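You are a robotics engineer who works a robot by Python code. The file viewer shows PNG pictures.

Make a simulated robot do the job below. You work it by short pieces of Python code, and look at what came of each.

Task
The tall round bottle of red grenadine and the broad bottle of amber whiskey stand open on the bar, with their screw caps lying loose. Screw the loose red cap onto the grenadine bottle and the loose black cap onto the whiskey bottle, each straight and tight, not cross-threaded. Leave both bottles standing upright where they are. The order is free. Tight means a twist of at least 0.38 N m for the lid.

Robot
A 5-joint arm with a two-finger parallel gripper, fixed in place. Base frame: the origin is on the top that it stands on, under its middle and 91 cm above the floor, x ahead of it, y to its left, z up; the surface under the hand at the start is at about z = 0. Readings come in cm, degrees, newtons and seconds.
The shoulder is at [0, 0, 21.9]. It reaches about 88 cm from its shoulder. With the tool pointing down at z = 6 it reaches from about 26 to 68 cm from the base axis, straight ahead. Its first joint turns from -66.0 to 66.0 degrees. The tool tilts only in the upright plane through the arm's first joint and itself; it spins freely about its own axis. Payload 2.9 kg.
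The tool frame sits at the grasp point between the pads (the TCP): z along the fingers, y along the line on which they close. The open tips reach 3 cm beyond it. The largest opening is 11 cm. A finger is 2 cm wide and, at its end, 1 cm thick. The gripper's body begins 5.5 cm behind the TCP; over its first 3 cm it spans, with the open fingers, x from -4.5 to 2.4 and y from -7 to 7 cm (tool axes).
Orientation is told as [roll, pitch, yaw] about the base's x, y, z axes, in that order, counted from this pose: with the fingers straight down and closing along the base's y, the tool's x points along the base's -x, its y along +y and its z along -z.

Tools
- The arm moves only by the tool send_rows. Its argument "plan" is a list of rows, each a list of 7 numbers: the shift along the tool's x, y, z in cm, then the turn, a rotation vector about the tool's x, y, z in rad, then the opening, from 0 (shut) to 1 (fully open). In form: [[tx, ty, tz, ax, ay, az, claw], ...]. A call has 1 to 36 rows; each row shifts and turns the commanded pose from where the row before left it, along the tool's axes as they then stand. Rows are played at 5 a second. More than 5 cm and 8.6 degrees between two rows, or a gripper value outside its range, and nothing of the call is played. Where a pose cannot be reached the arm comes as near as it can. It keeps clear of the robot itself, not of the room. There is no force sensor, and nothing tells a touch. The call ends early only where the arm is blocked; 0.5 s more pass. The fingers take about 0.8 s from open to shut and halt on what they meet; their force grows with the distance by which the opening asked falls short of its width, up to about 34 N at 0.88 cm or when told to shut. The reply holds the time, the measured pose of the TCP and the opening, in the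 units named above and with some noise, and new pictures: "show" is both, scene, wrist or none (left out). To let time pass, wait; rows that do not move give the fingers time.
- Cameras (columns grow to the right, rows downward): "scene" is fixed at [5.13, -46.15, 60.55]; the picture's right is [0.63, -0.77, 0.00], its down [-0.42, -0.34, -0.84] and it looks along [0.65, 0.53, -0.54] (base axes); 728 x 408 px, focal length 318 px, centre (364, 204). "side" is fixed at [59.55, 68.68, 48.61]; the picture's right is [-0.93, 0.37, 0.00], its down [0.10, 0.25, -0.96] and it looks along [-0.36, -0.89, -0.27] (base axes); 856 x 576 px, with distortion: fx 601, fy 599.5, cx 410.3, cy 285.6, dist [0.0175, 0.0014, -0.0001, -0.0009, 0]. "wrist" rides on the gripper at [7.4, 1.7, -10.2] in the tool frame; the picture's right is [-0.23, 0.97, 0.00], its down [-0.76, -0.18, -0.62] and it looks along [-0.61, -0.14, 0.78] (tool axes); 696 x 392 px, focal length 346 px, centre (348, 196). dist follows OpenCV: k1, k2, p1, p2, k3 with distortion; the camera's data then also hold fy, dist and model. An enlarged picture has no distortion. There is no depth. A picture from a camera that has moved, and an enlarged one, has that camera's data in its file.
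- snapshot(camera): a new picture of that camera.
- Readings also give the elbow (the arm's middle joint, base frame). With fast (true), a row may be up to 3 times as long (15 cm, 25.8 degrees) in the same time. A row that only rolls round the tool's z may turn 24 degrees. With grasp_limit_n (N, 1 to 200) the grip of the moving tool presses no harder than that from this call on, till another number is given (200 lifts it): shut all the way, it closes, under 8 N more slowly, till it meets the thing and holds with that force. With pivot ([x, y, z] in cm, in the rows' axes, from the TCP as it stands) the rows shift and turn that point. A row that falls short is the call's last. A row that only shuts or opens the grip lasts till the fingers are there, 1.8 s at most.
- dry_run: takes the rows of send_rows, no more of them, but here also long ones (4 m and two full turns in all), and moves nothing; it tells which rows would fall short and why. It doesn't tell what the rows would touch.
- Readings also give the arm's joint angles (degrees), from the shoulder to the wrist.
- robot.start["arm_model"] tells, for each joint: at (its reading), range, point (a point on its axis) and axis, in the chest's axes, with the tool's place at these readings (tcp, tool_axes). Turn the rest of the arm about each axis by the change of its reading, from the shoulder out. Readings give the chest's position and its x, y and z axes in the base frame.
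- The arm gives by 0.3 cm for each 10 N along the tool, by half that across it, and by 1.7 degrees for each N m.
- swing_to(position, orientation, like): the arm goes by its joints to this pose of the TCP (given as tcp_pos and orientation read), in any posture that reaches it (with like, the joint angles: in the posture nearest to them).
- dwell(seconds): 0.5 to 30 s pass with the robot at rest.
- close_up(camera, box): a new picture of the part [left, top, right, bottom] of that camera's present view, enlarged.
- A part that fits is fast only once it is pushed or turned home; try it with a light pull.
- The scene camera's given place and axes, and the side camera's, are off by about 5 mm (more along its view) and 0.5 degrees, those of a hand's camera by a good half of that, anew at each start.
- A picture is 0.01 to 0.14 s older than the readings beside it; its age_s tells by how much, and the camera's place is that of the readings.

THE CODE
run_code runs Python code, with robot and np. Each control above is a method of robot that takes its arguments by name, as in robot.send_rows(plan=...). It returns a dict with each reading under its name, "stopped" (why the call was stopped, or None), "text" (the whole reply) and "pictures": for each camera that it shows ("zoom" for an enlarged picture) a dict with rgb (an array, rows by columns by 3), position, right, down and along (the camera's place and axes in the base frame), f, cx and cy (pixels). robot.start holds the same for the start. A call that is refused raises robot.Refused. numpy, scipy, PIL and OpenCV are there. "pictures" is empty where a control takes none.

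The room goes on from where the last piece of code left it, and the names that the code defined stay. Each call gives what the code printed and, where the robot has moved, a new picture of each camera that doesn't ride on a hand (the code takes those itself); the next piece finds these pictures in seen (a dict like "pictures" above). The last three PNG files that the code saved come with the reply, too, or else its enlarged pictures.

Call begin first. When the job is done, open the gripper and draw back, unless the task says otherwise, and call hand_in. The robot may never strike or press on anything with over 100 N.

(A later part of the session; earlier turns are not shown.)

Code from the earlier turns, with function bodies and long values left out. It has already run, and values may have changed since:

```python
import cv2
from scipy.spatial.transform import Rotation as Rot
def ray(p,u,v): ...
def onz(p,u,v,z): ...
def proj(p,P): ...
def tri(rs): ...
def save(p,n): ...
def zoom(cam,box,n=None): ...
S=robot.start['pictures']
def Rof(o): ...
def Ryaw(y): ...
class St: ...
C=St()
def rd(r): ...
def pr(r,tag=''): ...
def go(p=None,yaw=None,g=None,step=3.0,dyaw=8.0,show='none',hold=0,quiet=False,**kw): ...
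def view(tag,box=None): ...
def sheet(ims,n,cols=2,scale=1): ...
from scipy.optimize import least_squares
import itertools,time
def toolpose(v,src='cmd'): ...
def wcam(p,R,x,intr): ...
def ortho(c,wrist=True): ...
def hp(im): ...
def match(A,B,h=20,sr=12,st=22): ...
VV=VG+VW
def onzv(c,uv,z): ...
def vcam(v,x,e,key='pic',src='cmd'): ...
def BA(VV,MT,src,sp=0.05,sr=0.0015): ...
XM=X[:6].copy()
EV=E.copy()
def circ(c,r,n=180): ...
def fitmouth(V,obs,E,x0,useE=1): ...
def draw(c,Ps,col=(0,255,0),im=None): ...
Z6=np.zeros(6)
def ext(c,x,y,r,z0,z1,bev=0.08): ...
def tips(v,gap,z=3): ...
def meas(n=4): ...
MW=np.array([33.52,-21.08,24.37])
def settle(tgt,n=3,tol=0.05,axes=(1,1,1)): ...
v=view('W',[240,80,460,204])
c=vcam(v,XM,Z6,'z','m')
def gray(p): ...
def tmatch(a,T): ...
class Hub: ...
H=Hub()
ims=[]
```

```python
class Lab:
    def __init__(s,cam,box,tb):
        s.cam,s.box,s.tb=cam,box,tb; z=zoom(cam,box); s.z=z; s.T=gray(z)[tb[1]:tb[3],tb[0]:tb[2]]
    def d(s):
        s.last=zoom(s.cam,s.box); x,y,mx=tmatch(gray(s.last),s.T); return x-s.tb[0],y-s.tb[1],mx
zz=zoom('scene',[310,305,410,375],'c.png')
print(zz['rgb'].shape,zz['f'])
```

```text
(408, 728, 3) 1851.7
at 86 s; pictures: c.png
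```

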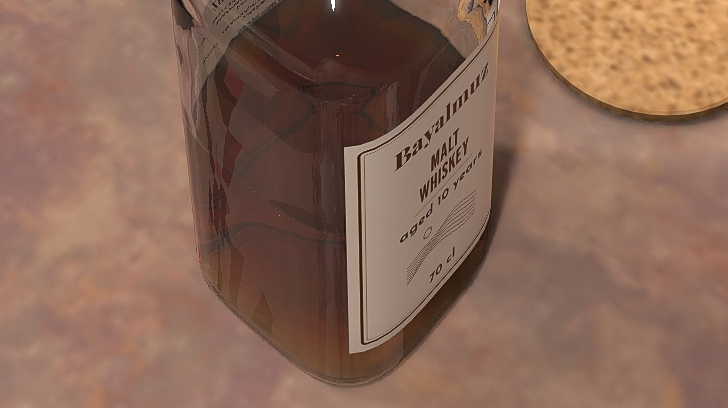

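```python
L=Lab('scene',[310,305,410,375],[335,250,385,362])
def status(r,H,L):
    h=H.dz(); l=L.d(); lag=(r['orientation'][2]-C.yaw+180)%360-180
    print('yaw %.0f zc %.2f hub %.3f lat %.2f F~%.0f | lag %.1f j7 %.1f p'%(C.yaw,C.p[2],h[0],h[1],(h[0]-C.p[2])/0.03,lag,r['joint angles'][6]),r['tcp_pos'],r['orientation'][:2],r['finger_gap'],'lab',np.round(l,2))
    return h,l,lag
zc=26.5
ims=[]
for k in range(11):
    r=go([33.54,-21.15,zc],yaw=C.yaw-(15 if k<2 else 30),dyaw=6,quiet=True); r=robot.dwell(seconds=0.5)
    h,l,lag=status(r,H,L)
    if k%2==0: ims.append(zoom('wrist',[240,80,460,204])['rgb'])
    zc=h[0]-0.38
    if abs(l[0])>3: break
sheet(ims,'a.png'); z=zoom('side',[305,240,405,307],'b.png')
```

```text
yaw 117 zc 26.50 hub 26.832 lat -0.07 F~11 | lag 0.0 j7 -149.2 p [33.54, -21.18, 26.58] [0.0, 0.1] 3.45 lab [ 0.18 -0.15  0.97]
yaw 102 zc 26.45 hub 26.820 lat -0.02 F~12 | lag -0.2 j7 -134.1 p [33.53, -21.18, 26.57] [-0.2, 0.1] 3.45 lab [ 0.13 -0.19  0.98]
yaw 72 zc 26.44 hub 26.790 lat -0.04 F~12 | lag 0.1 j7 -104.4 p [33.59, -21.17, 26.57] [-0.1, 0.1] 3.45 lab [ 0.1  -0.49  0.97]
yaw 42 zc 26.41 hub 26.760 lat -0.01 F~12 | lag 0.1 j7 -74.4 p [33.58, -21.15, 26.54] [-0.3, -0.1] 3.45 lab [-0.29 -0.86  0.96]
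yaw 12 zc 26.38 hub 26.730 lat 0.00 F~12 | lag -0.1 j7 -44.2 p [33.46, -21.13, 26.51] [-0.2, -0.3] 3.45 lab [-1.94 -1.23  0.98]
yaw -18 zc 26.35 hub 26.700 lat -0.00 F~12 | lag 0.3 j7 -14.5 p [33.44, -21.18, 26.48] [-0.1, -0.3] 3.45 lab [-2.68 -1.27  0.94]
yaw -48 zc 26.32 hub 26.658 lat -0.05 F~11 | lag -0.2 j7 16.0 p [33.53, -21.12, 26.44] [0.2, -0.3] 3.45 lab [-5.58 -2.82  0.93]
at 99 s; pictures: scene, side, a.png, b.png
```

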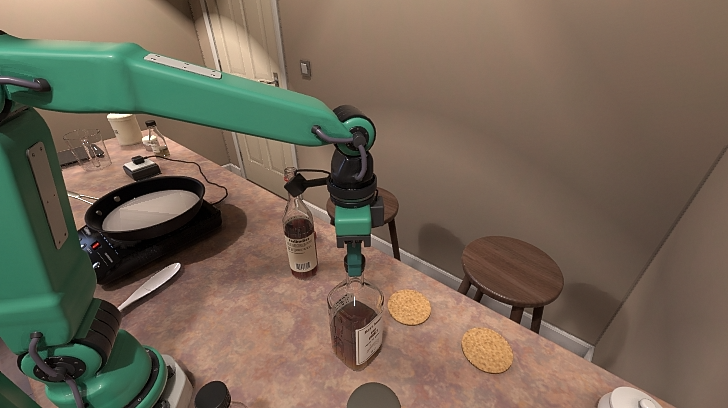

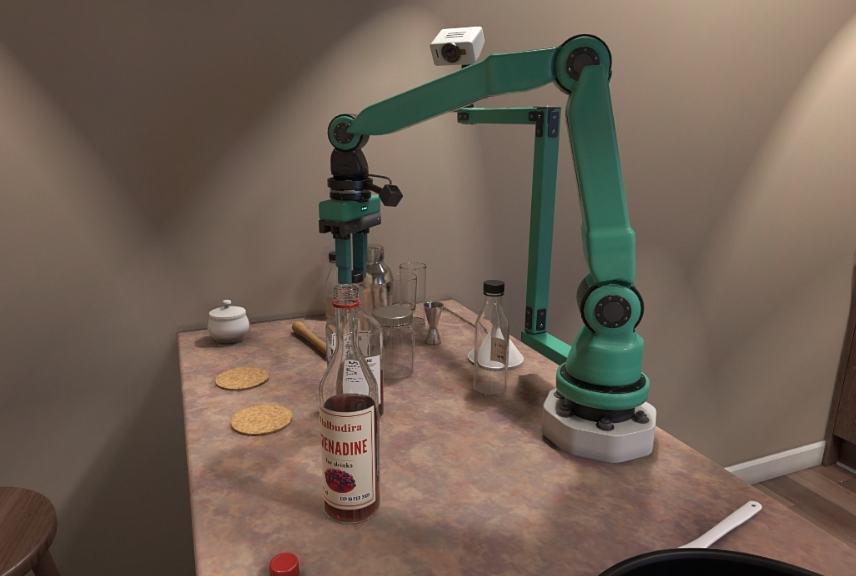

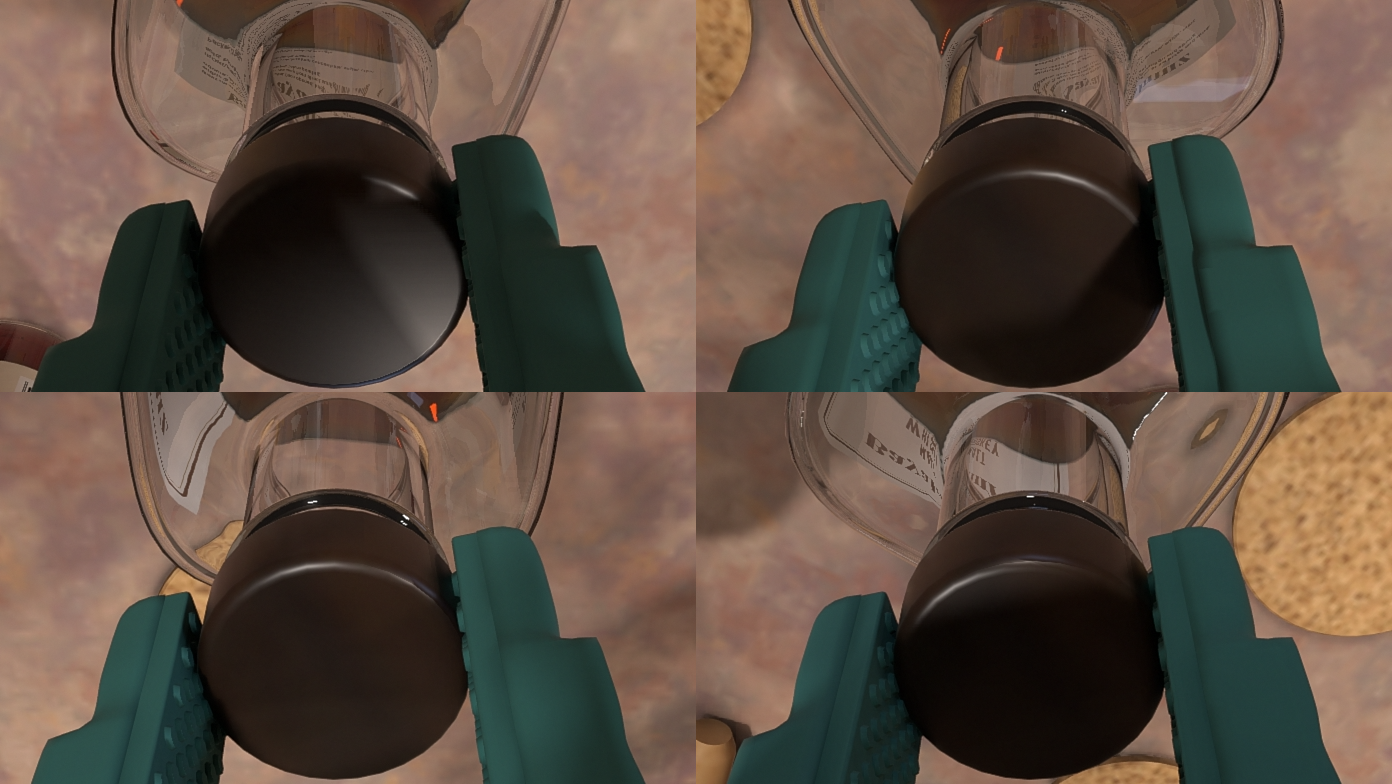

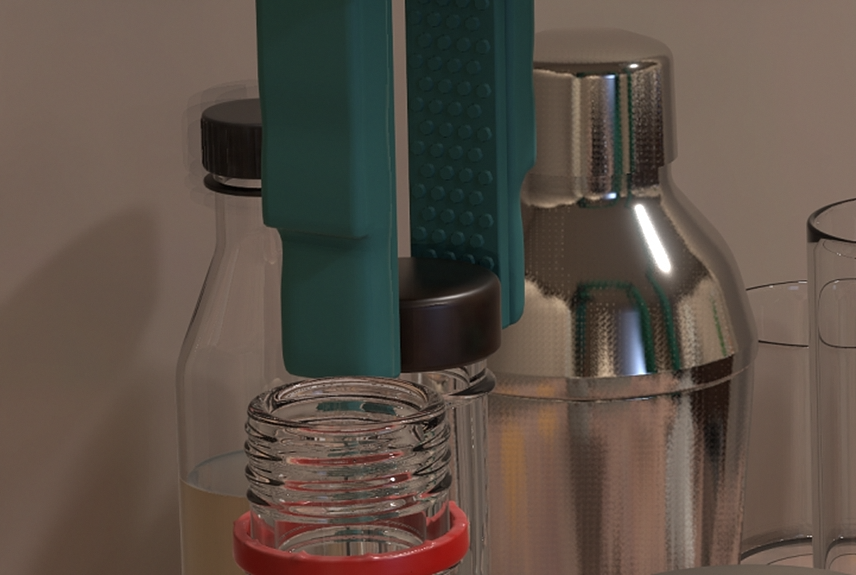

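```python
ecc=np.array([-0.06,0,0]); P0=C.p+Ryaw(C.yaw)@ecc
def axp(yaw,z):
    p=P0-Ryaw(yaw)@ecc; p[2]=z; return p
l0=l; ims=[]
for k in range(10):
    y=C.yaw-15
    if y<-201: break
    r=go(axp(y,zc),yaw=y,dyaw=5,quiet=True); r=robot.dwell(seconds=0.5)
    h,l,lag=status(r,H,L)
    zc=h[0]-0.45
    if abs(l[0]-l0[0])>5: break
    l0=l
sheet([L.z['rgb'],L.last['rgb']],'a.png'); z=zoom('side',[305,240,405,307],'b.png'); z=zoom('wrist',[240,80,460,204],'c.png')
```

```text
yaw -63 zc 26.28 hub 26.635 lat 0.01 F~12 | lag -0.1 j7 31.0 p [33.62, -21.04, 26.35] [0.2, -0.3] 3.45 lab [-5.97 -2.97  0.98]
yaw -78 zc 26.18 hub 26.612 lat -0.11 F~14 | lag 0.0 j7 45.9 p [33.66, -21.02, 26.33] [0.1, -0.1] 3.45 lab [-5.97 -3.11  0.98]
yaw -93 zc 26.16 hub 26.590 lat -0.24 F~14 | lag -0.1 j7 61.0 p [33.62, -21.11, 26.29] [-0.2, 0.1] 3.45 lab [-5.98 -3.13  0.98]
yaw -108 zc 26.14 hub 26.578 lat -0.23 F~15 | lag 0.1 j7 75.9 p [33.58, -21.14, 26.28] [-0.2, -0.1] 3.45 lab [-6.18 -2.88  0.96]
yaw -123 zc 26.13 hub 26.563 lat -0.35 F~15 | lag 0.1 j7 90.7 p [33.66, -21.12, 26.34] [-0.2, 0.0] 3.45 lab [-10.14   0.06   0.94]
yaw -138 zc 26.11 hub 26.542 lat -0.33 F~14 | lag 0.2 j7 105.8 p [33.78, -21.09, 26.34] [-0.3, -0.2] 3.45 lab [-31.07  -2.38   0.91]
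at 109 s; pictures: scene, side, a.png, b.png, c.png
```

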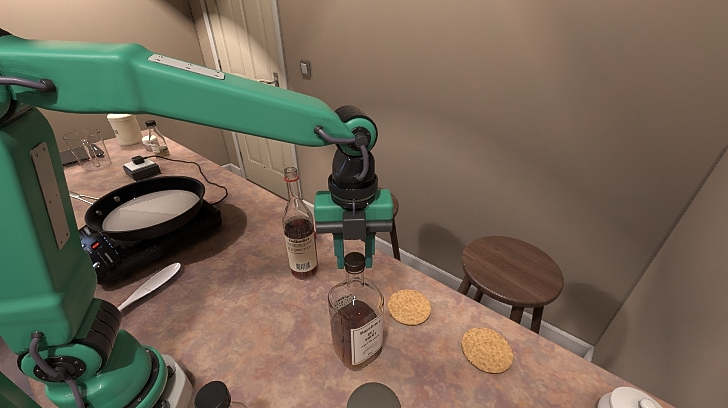

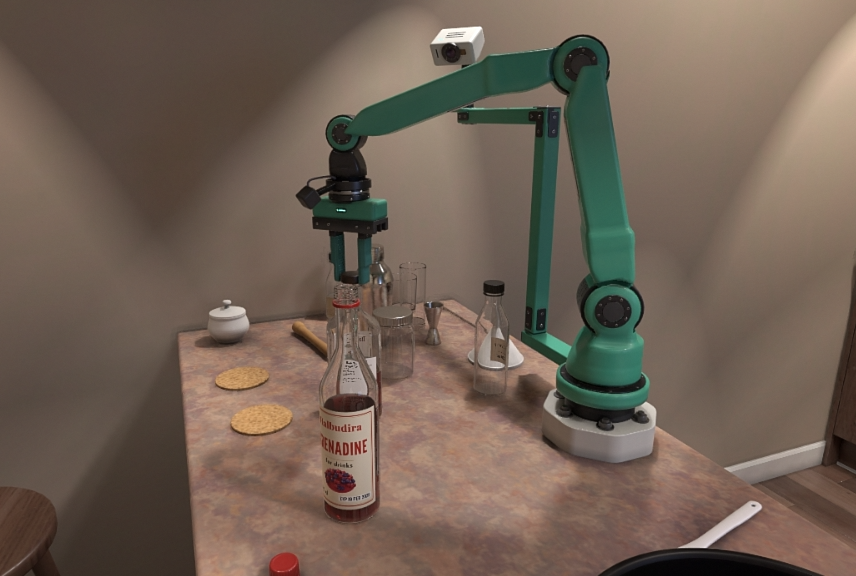

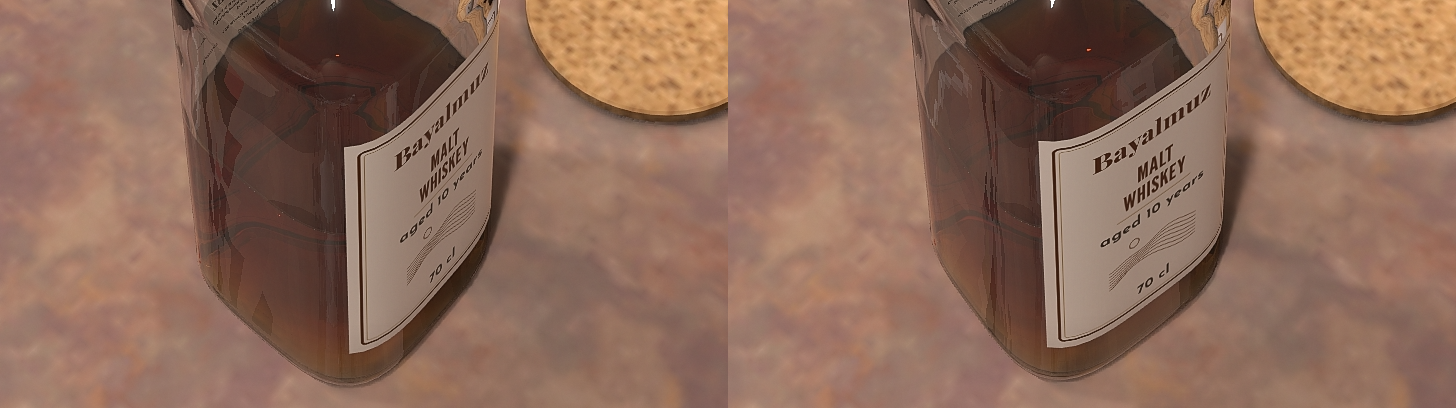

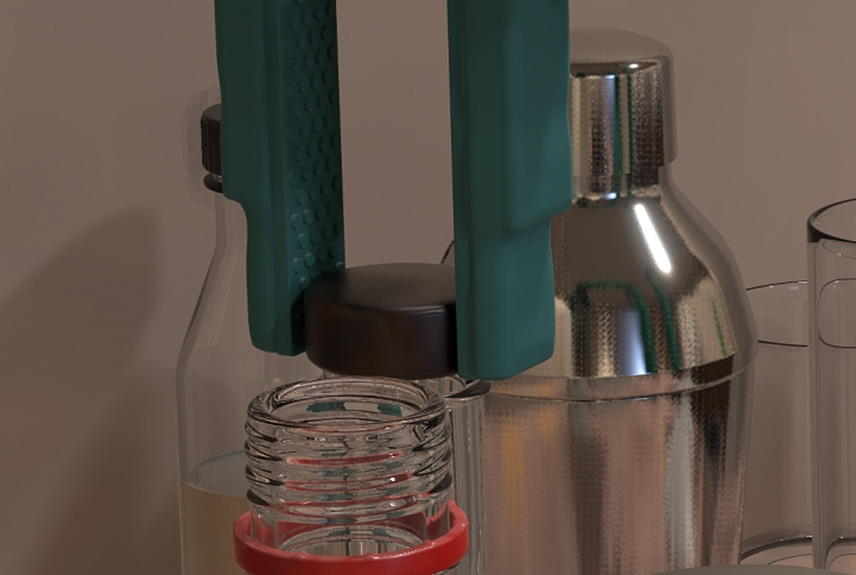

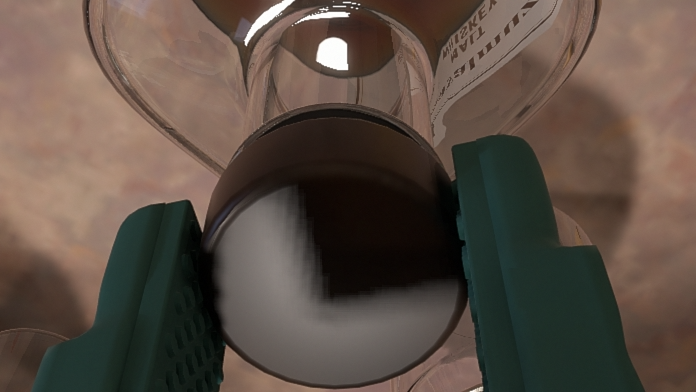

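```python
REFC=[vcam(v,XM,e) for v,e in zip(VV,EV)]
REF=[ortho(c) for c in REFC]; REFH=[(hp(i),m) for i,m in REF]
def vpose(refs=None):
    p=robot.snapshot(camera='wrist')['pictures']['wrist']
    r=robot.dwell(seconds=0.5)
    p0=np.array(r['tcp_pos']); Rc=Ryaw(C.yaw)
    c=wcam(p0,Rc,XM,p); im,m=ortho(c); A=(hp(im),m)
    UV=[];PW=[]
    for B in (refs or REFH):
        mm=match(A,B,st=26)
        if len(mm): UV.append(proj(c,np.c_[mm[:,:2],np.zeros(len(mm))])); PW.append(mm[:,2:])
    UV=np.vstack(UV);PW=np.vstack(PW)
    def f(e):
        cc=wcam(p0+e[:3],Rot.from_rotvec(e[3:]).as_matrix()@Rc,XM,p)
        return np.r_[(onzv(cc,UV,0)[:,:2]-PW).ravel()/0.04,e[:3]/0.15,e[3:5]/0.005]
    s=least_squares(f,np.zeros(6),loss='soft_l1',x_scale='jac')
    e=s.x; print('   vis: n',len(UV),'p',np.round(p0+e[:3],2),'tilt',np.round(np.degrees(e[3:5]),2),'yawlag %.3f'%np.degrees(e[5]),'med',round(np.median(abs(s.fun))*0.04,3))
    return p0+e[:3],np.degrees(e[3:])
t=time.time(); vpose(); vpose(); print(time.time()-t)
```

```text
vis: n 119 p [ 33.78 -21.06  26.34] tilt [0.16 0.33] yawlag 0.134 med 0.009
   vis: n 119 p [ 33.77 -21.05  26.34] tilt [0.14 0.29] yawlag 0.096 med 0.01
6.764998912811279
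at 110 s; pictures: scene, side
```

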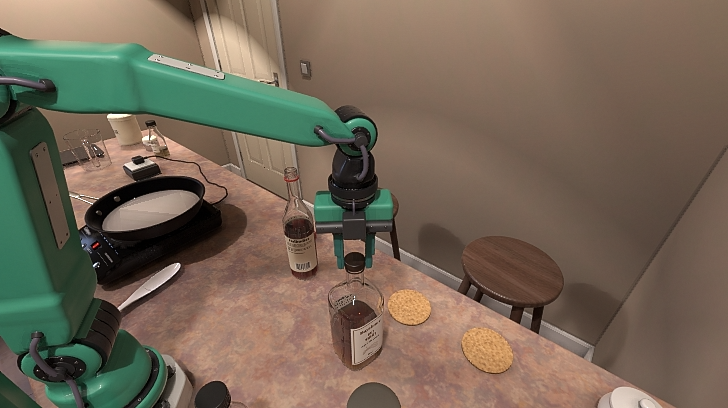

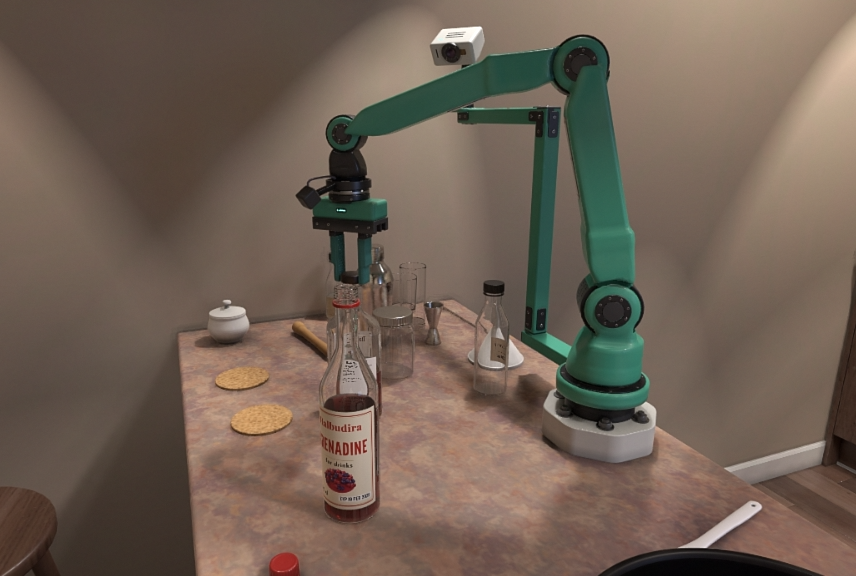

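```python
def vpose(refs=None,r=None):
    if r is None:
        r=robot.dwell(seconds=0.5); p=robot.snapshot(camera='wrist')['pictures']['wrist']
    else: p=r['pictures']['wrist']
    p0=np.array(r['tcp_pos']); Rc=Ryaw(C.yaw)
    c=wcam(p0,Rc,XM,p); im,m=ortho(c); A=(hp(im),m)
    UV=[];PW=[]
    for B in (refs or REFH):
        mm=match(A,B,st=26)
        if len(mm): UV.append(proj(c,np.c_[mm[:,:2],np.zeros(len(mm))])); PW.append(mm[:,2:])
    UV=np.vstack(UV);PW=np.vstack(PW)
    def f(e):
        cc=wcam(p0+e[:3],Rot.from_rotvec(e[3:]).as_matrix()@Rc,XM,p)
        return np.r_[(onzv(cc,UV,0)[:,:2]-PW).ravel()/0.04,e[:3]/0.15,e[3:5]/0.005]
    s=least_squares(f,np.zeros(6),loss='soft_l1',x_scale='jac')
    e=s.x; print('   vis: n',len(UV),'p',np.round(p0+e[:3],2),'tilt',np.round(np.degrees(e[3:5]),2),'yawlag %.3f'%np.degrees(e[5]),'med',round(np.median(abs(s.fun))*0.04,3))
    return p0+e[:3],np.degrees(e[3:])
L0=L
L=Lab('scene',[310,305,410,375],[305,240,355,355])
ims=[zoom('wrist',[240,80,460,204])['rgb']]
xy=C.p[:2].copy()
for zc,dy in [(25.8,0),(25.55,0),(25.55,4),(25.55,4)]:
    r=go([*xy,zc],yaw=C.yaw-dy,step=0.15,dyaw=1.5,quiet=True,show='wrist')
    status(r,H,L); vpose(r=r)
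    ims.append(zoom('wrist',[240,80,460,204])['rgb'])
sheet(ims,'a.png')
```

```text
yaw -138 zc 25.80 hub 26.539 lat -0.30 F~25 | lag 0.0 j7 105.9 p [33.78, -21.08, 26.34] [-0.1, 0.0] 3.45 lab [-0.08 -0.03  0.99]
   vis: n 123 p [ 33.79 -21.04  26.33] tilt [0.1  0.25] yawlag 0.010 med 0.009
yaw -138 zc 25.55 hub 26.536 lat -0.29 F~33 | lag 0.0 j7 106.0 p [33.78, -21.09, 26.34] [-0.1, 0.0] 3.45 lab [-0.25  0.03  0.97]
   vis: n 123 p [ 33.78 -21.04  26.33] tilt [0.07 0.21] yawlag -0.062 med 0.01
yaw -142 zc 25.55 hub 26.531 lat -0.33 F~33 | lag 0.6 j7 109.4 p [33.59, -21.03, 26.2] [-0.1, 0.0] 3.45 lab [-3.79 -2.45  0.96]
   vis: n 123 p [ 33.88 -21.02  26.34] tilt [0.03 0.17] yawlag 0.628 med 0.008
yaw -146 zc 25.55 hub 26.525 lat -0.36 F~33 | lag 0.5 j7 113.5 p [33.63, -21.06, 26.19] [0.1, 0.1] 3.45 lab [-5.   -2.88  0.98]
   vis: n 136 p [ 33.92 -21.07  26.34] tilt [0.02 0.08] yawlag 0.545 med 0.01
at 113 s; pictures: scene, side, a.png
```

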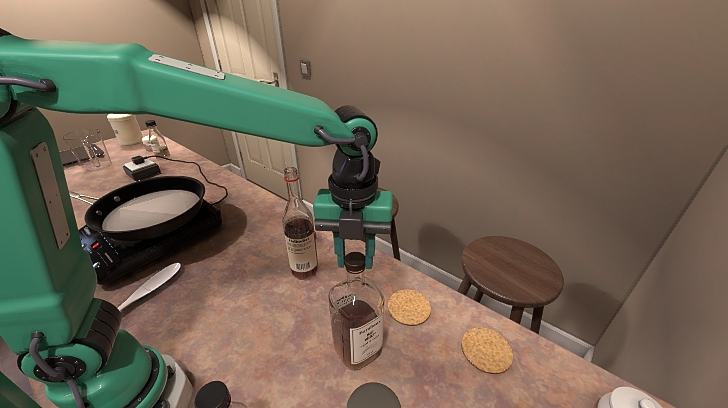

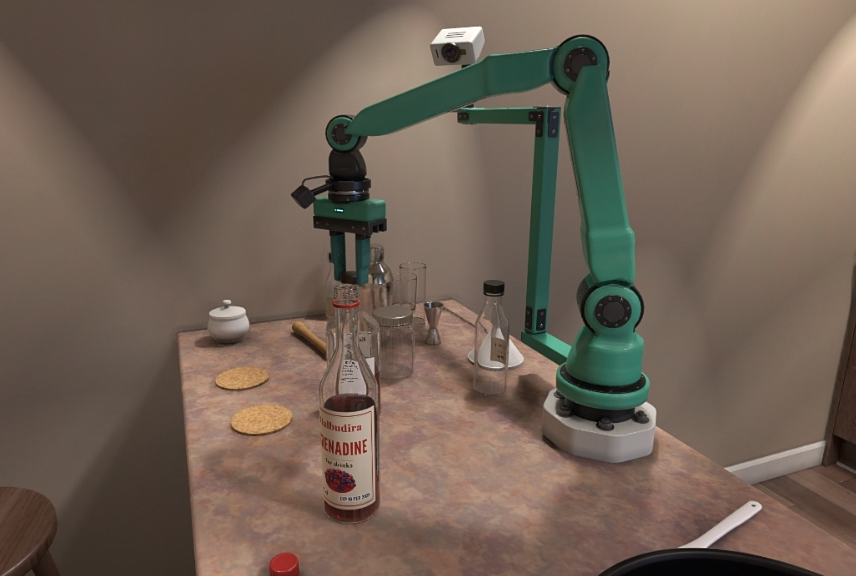

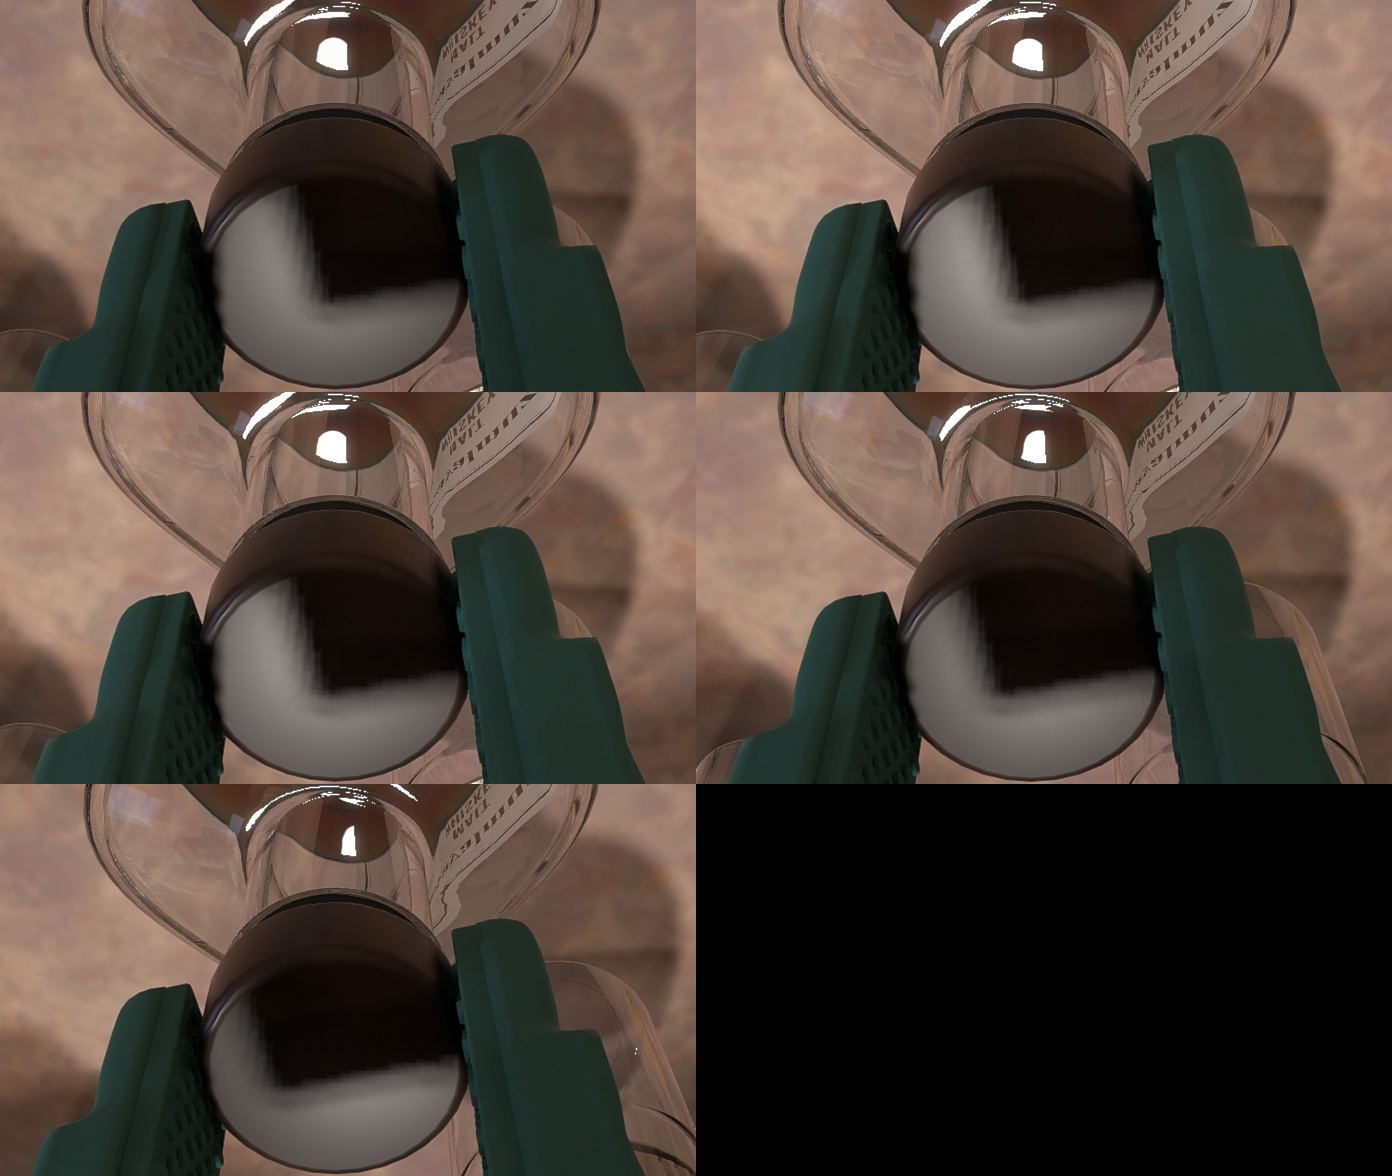

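```python
ims=[]
lp=L.d()[0]
for zc,dy in [(25.4,4),(25.4,4),(25.4,4),(25.4,4)]:
    r=go([*xy,zc],yaw=C.yaw-dy,step=0.15,dyaw=2,quiet=True,show='wrist')
    h,l,lag=status(r,H,L); vpose(r=r)
    ims.append(zoom('wrist',[240,80,460,204])['rgb'])
    if lp-l[0]>6 or h[0]<26.35: break
    lp=l[0]
sheet(ims,'a.png')
```

```text
yaw -150 zc 25.40 hub 26.515 lat -0.29 F~37 | lag 0.6 j7 117.5 p [33.64, -21.08, 26.18] [0.2, 0.1] 3.45 lab [-6.08 -2.48  0.97]
   vis: n 154 p [ 33.89 -21.1   26.34] tilt [-0.07 -0.18] yawlag 0.584 med 0.01
yaw -154 zc 25.40 hub 26.510 lat -0.31 F~37 | lag 0.6 j7 121.4 p [33.81, -21.18, 26.16] [0.2, 0.1] 3.41 lab [-7.77 -2.27  0.95]
   vis: n 155 p [ 33.9  -21.13  26.33] tilt [-0.07 -0.15] yawlag 0.645 med 0.01
yaw -158 zc 25.40 hub 26.509 lat -0.31 F~37 | lag 0.7 j7 125.3 p [33.82, -21.2, 26.16] [0.2, 0.2] 3.41 lab [-8.9  -2.2   0.96]
   vis: n 176 p [ 33.92 -21.14  26.33] tilt [-0.09 -0.17] yawlag 0.763 med 0.011
yaw -162 zc 25.40 hub 26.507 lat -0.22 F~37 | lag 0.7 j7 129.2 p [33.78, -21.23, 26.16] [0.4, 0.3] 3.41 lab [-18.75  -3.05   0.9 ]
   vis: n 192 p [ 33.87 -21.17  26.34] tilt [-0.21 -0.39] yawlag 0.739 med 0.01
at 117 s; pictures: scene, side, a.png
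```

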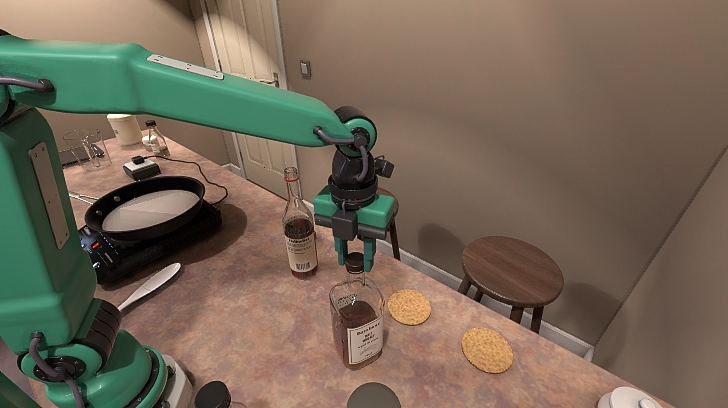

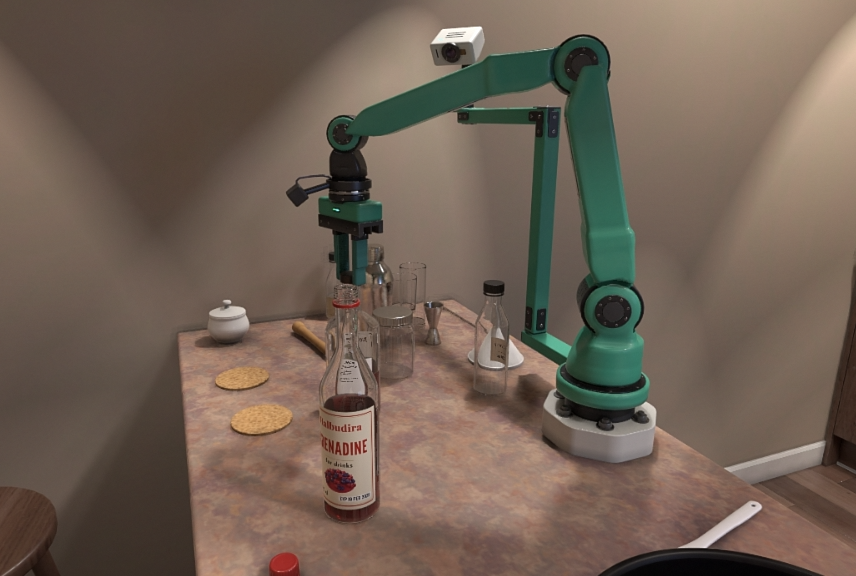

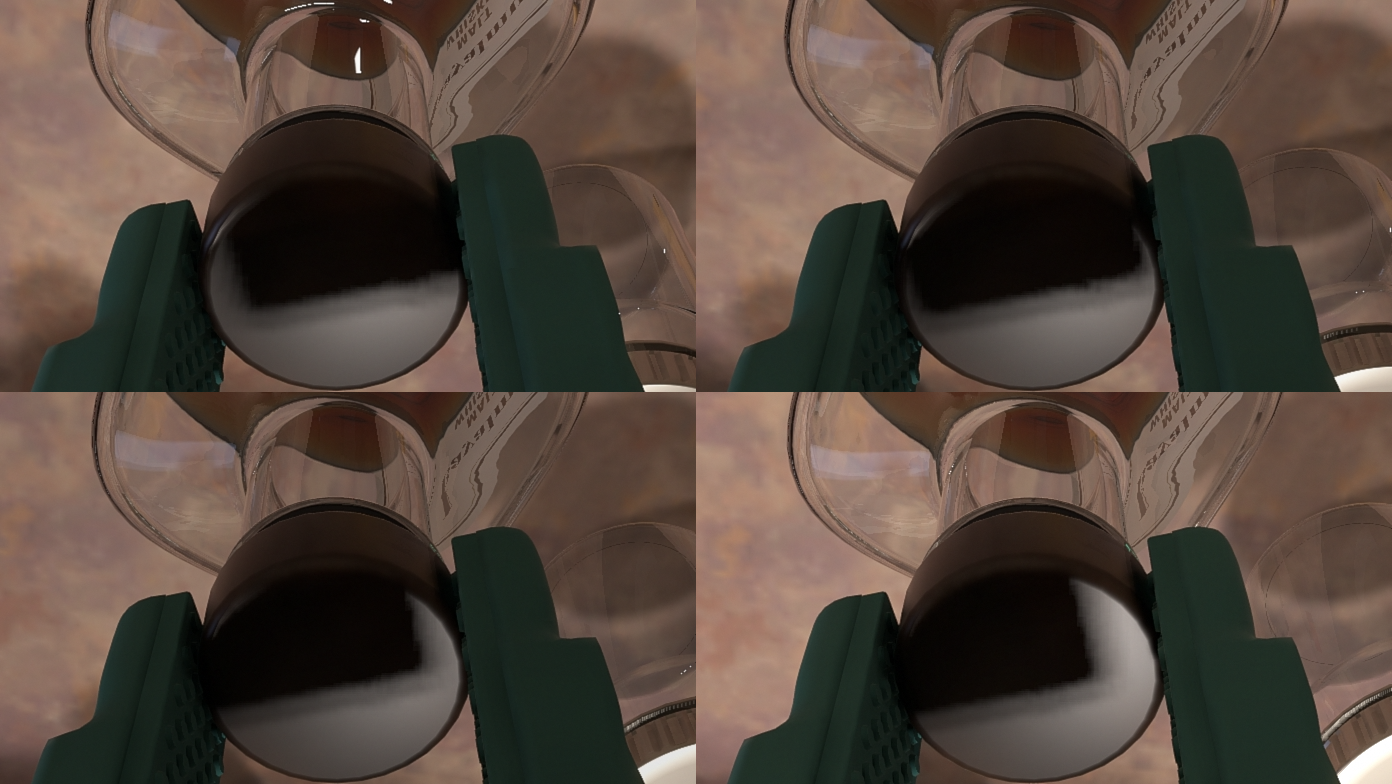

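```python
ims=[]
L=Lab('scene',[310,305,410,375],[285,240,340,355]); lp=0
xy=np.array([33.72,-21.17])
for zc,dy in [(25.0,0),(25.0,3),(25.0,3),(25.0,3),(25.0,3)]:
    r=go([*xy,zc],yaw=C.yaw-dy,step=0.15,dyaw=1.5,quiet=True,show='wrist')
    h,l,lag=status(r,H,L); p_,e_=vpose(r=r)
    ims.append(zoom('wrist',[240,80,460,204])['rgb'])
    if lp-l[0]>4.5 or h[0]<26.35 or e_[2]>1.05: break
    lp=l[0]
sheet(ims,'a.png')
```

```text
yaw -162 zc 25.00 hub 26.504 lat -0.25 F~50 | lag 0.4 j7 129.5 p [33.8, -21.23, 26.15] [0.3, 0.2] 3.41 lab [-0.51 -0.01  0.94]
   vis: n 194 p [ 33.88 -21.17  26.34] tilt [-0.19 -0.31] yawlag 0.455 med 0.01
yaw -165 zc 25.00 hub 26.480 lat -0.28 F~49 | lag 0.7 j7 132.3 p [33.86, -21.23, 26.13] [0.4, 0.3] 3.41 lab [-3.62 -2.28  0.94]
   vis: n 186 p [ 33.93 -21.18  26.31] tilt [-0.23 -0.42] yawlag 0.631 med 0.01
yaw -168 zc 25.00 hub 26.446 lat -0.22 F~48 | lag 1.1 j7 134.9 p [33.85, -21.1, 26.16] [0.5, 0.6] 3.41 lab [-7.07 -2.82  0.97]
   vis: n 216 p [ 33.92 -21.18  26.27] tilt [-0.31 -0.57] yawlag 1.083 med 0.011
at 119 s; pictures: scene, side, a.png
```

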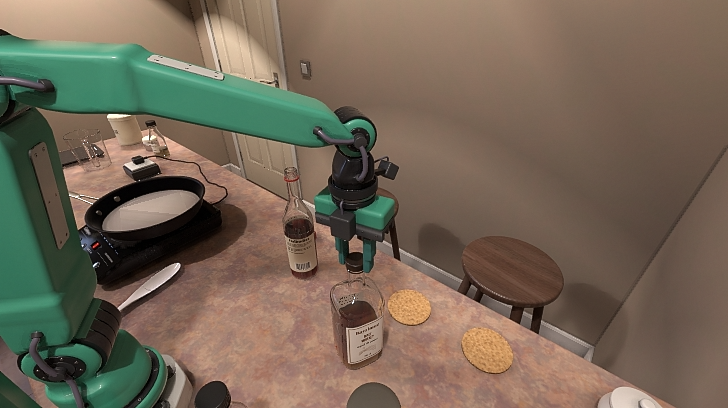

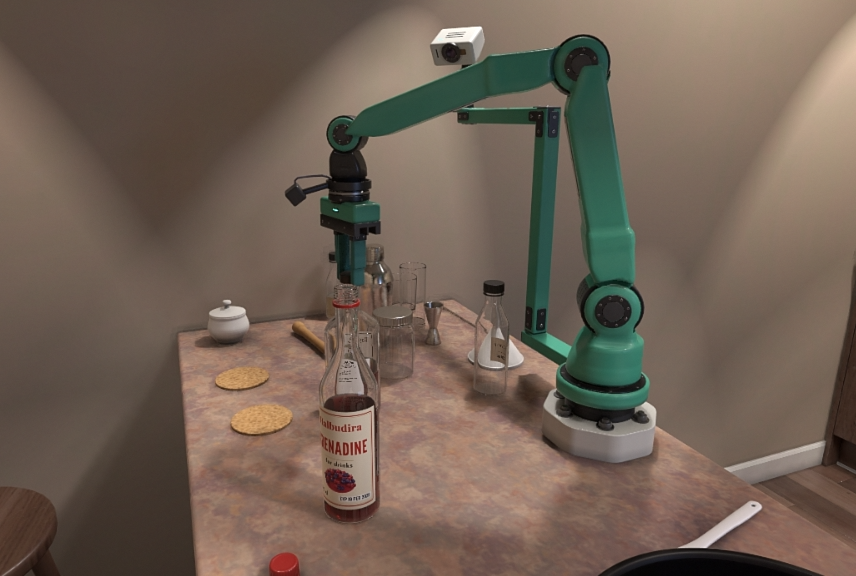

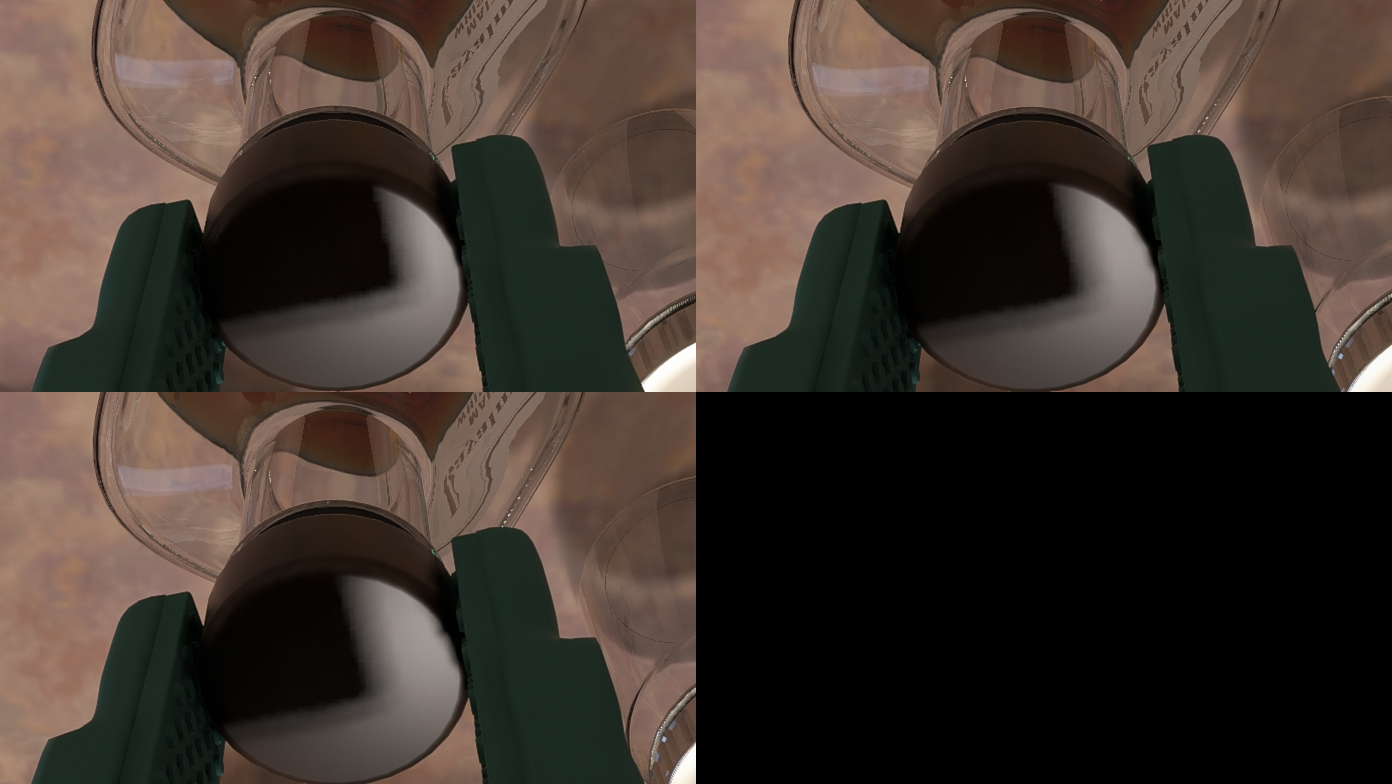

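```python
r=go([33.78,-21.17,26.42],step=0.2,quiet=True,show='wrist'); status(r,H,L); vpose(r=r)
r=go(g=0.6,hold=4,quiet=True,show='wrist'); status(r,H,L); vpose(r=r)
r=go(C.p+[0,0,4.3],step=1,quiet=True,show='wrist'); vpose(r=r)
vw_end=view('W',[260,65,420,155])
za=zoom('scene',[310,305,410,375]); zb=zoom('scene',[304,240,404,296])
sheet([L0.z['rgb'],za['rgb'],zb['rgb'],np.pad(vw_end['pic']['rgb'],((0,16),(0,32),(0,0)))],'a.png'); z=zoom('side',[305,240,405,307],'b.png')
```

```text
yaw -168 zc 26.42 hub 26.456 lat -0.24 F~1 | lag -0.1 j7 136.0 p [33.82, -21.08, 26.19] [0.5, 0.4] 3.41 lab [-11.76  -4.94   0.93]
   vis: n 213 p [ 33.92 -21.1   26.28] tilt [-0.24 -0.5 ] yawlag 0.002 med 0.01
yaw -168 zc 26.42 hub 26.552 lat -0.34 F~4 | lag 0.0 j7 136.1 p [33.78, -21.05, 26.35] [0.1, 0.0] 6.61 lab [-12.27  -4.95   0.93]
   vis: n 218 p [ 33.9  -21.01  26.38] tilt [-0.03 -0.05] yawlag -0.001 med 0.01
   vis: n 296 p [ 33.86 -21.01  30.62] tilt [-0.07  0.02] yawlag 0.008 med 0.011
at 125 s; pictures: scene, side, a.png, b.png
```

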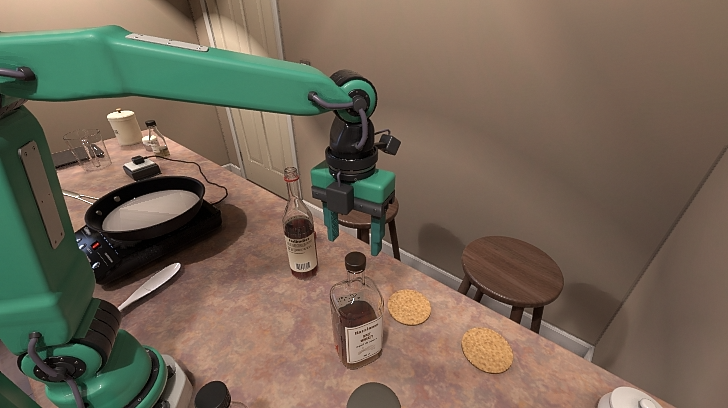

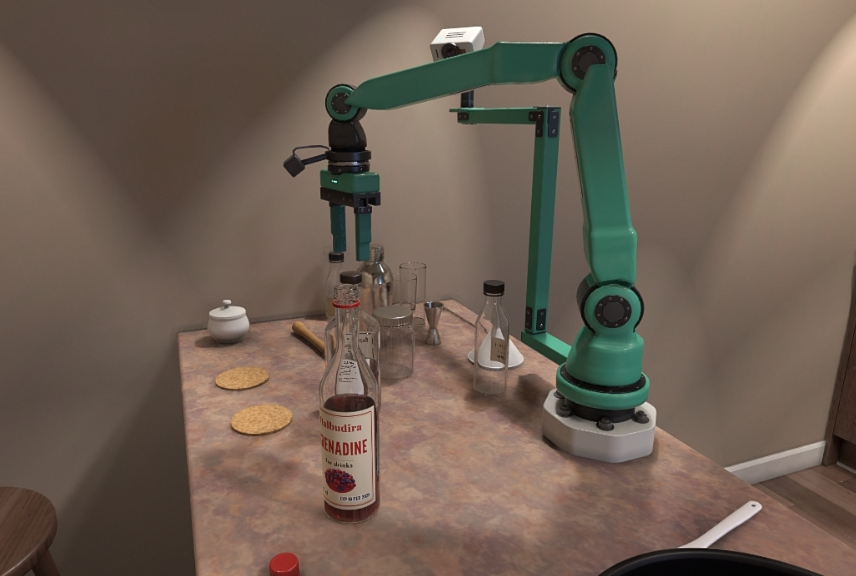

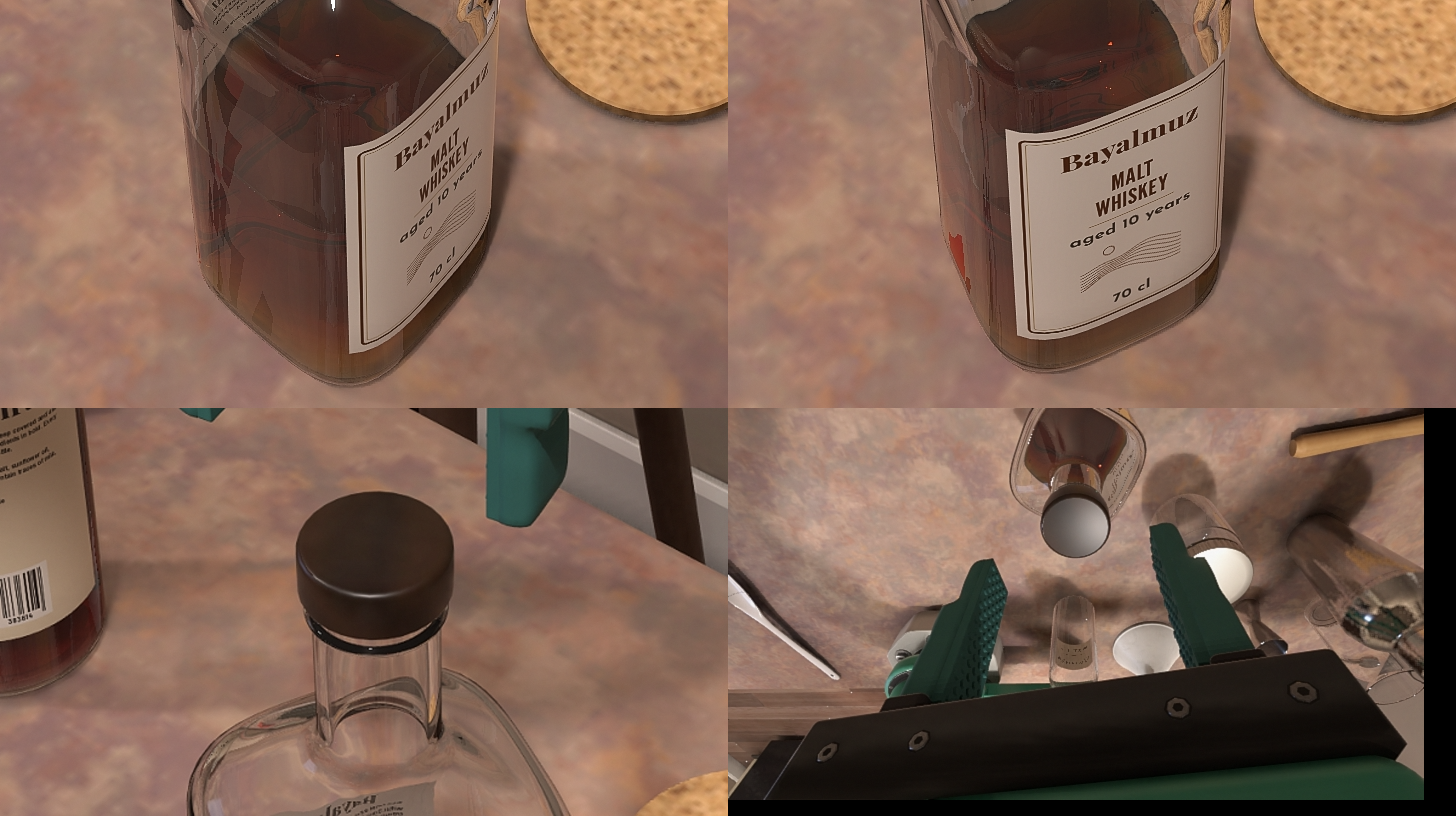

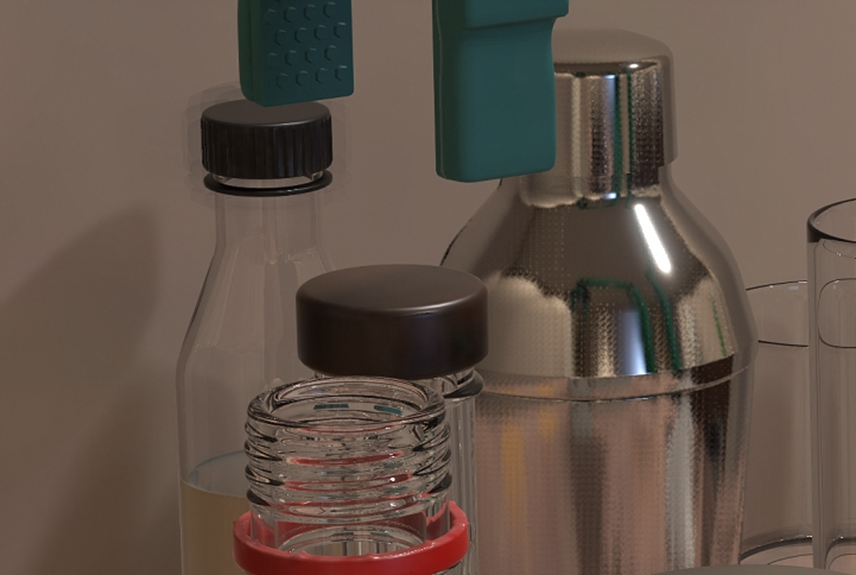

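```python
def ang(z,a,b,h):
    A=onz(z,*a,h);B=onz(z,*b,h); return np.degrees(np.arctan2(*(B-A)[[1,0]])),np.linalg.norm(B-A),A,B
print(ang(L0.z,(344,147),(497,25),11)); print(ang(za,(277,129),(497,59),11))
print(ang(L0.z,(350,353),(489,217),2)); print(ang(za,(288,336),(491,255),2))
c=vcam(vw_end,XM,Z6,'z','m'); save(c,'a.png')
```

```text
(np.float64(-7.763705449004306), np.float64(6.698984133298894), array([ 31.75869727, -22.59757495,  11.        ]), array([ 38.39627592, -23.50252696,  11.        ]))
(np.float64(-30.126515260546327), np.float64(7.393031405454168), array([ 30.9346377 , -20.58741889,  11.        ]), array([ 37.3290128, -24.2980631,  11.       ]))
(np.float64(-4.841962849323534), np.float64(6.836808323873712), array([ 30.8668814 , -23.46778515,   2.        ]), array([ 37.67929125, -24.04486402,   2.        ]))
(np.float64(-27.69260701168209), np.float64(7.4052360794078735), array([ 30.01745225, -21.51777772,   2.        ]), array([ 36.57444518, -24.95919677,   2.        ]))
at 125 s; pictures: a.png
```

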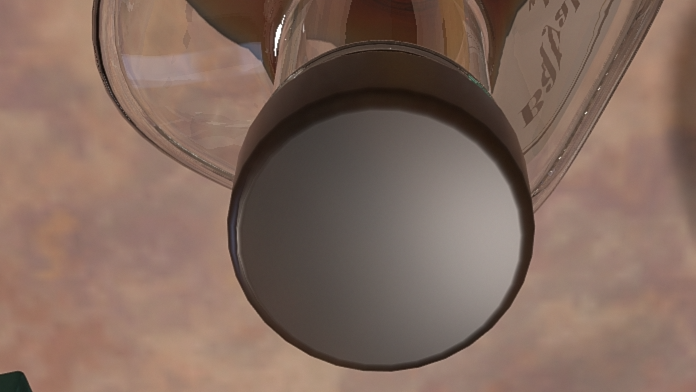

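```python
pv,ev=vpose()
c=wcam(pv,Rot.from_rotvec(np.radians(ev)).as_matrix()@Ryaw(C.yaw),XM,vw_end['z'])
s=least_squares(lambda x:(ext(c,x[0],x[1],1.765,x[2]-1.26,x[2])-[228,534,50,371]),[33.9,-21.1,24.5]);print(s.x,s.fun)
tgt=np.array([s.x[0],s.x[1],0])-(pv-C.p)*[1,1,0]
print(tgt)
go([tgt[0],tgt[1],26.65],step=0.8,g=0.45)
go(g=0,hold=5,grasp_limit_n=10,quiet=True); r=go(g=0,hold=2,grasp_limit_n=200,show='wrist'); vpose(r=r)
zs0=zoom('scene',[310,305,410,375])
r=go(C.p+[0,0,0.6],step=0.15,show='wrist'); vpose(r=r)
zs1=zoom('scene',[310,305,410,375])
sheet([zs0['rgb'],zs1['rgb']],'a.png'); zoom('wrist',[240,80,460,204],'b.png');
```

```text
vis: n 299 p [ 33.85 -21.01  30.61] tilt [-0.06  0.04] yawlag -0.000 med 0.012
[ 33.95399726 -21.1447579   24.59387726] [-0.22502175  0.22481659  0.21348194 -0.22962812]
[ 33.88520325 -21.30241312   0.        ]
 t 126.9 p [33.98, -21.18, 26.44] o [0.1, 0.0, -168.0] gap 4.91 j7 136.1 stopped None | cmd [ 33.89 -21.3   26.65] -168
 t 130.2 p [33.98, -21.18, 26.41] o [0.1, 0.0, -167.9] gap 3.44 j7 136.0 stopped None | cmd [ 33.89 -21.3   26.65] -168
   vis: n 216 p [ 33.99 -21.07  26.53] tilt [-0.02 -0.04] yawlag 0.066 med 0.01
 t 131.4 p [33.9, -21.19, 26.63] o [0.0, -0.1, -168.0] gap 3.44 j7 135.9 stopped None | cmd [ 33.89 -21.3   27.25] -168
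   vis: n 223 p [ 33.96 -21.18  26.78] tilt [0.02 0.01] yawlag 0.032 med 0.01
at 131 s; pictures: scene, side, a.png, b.png
```

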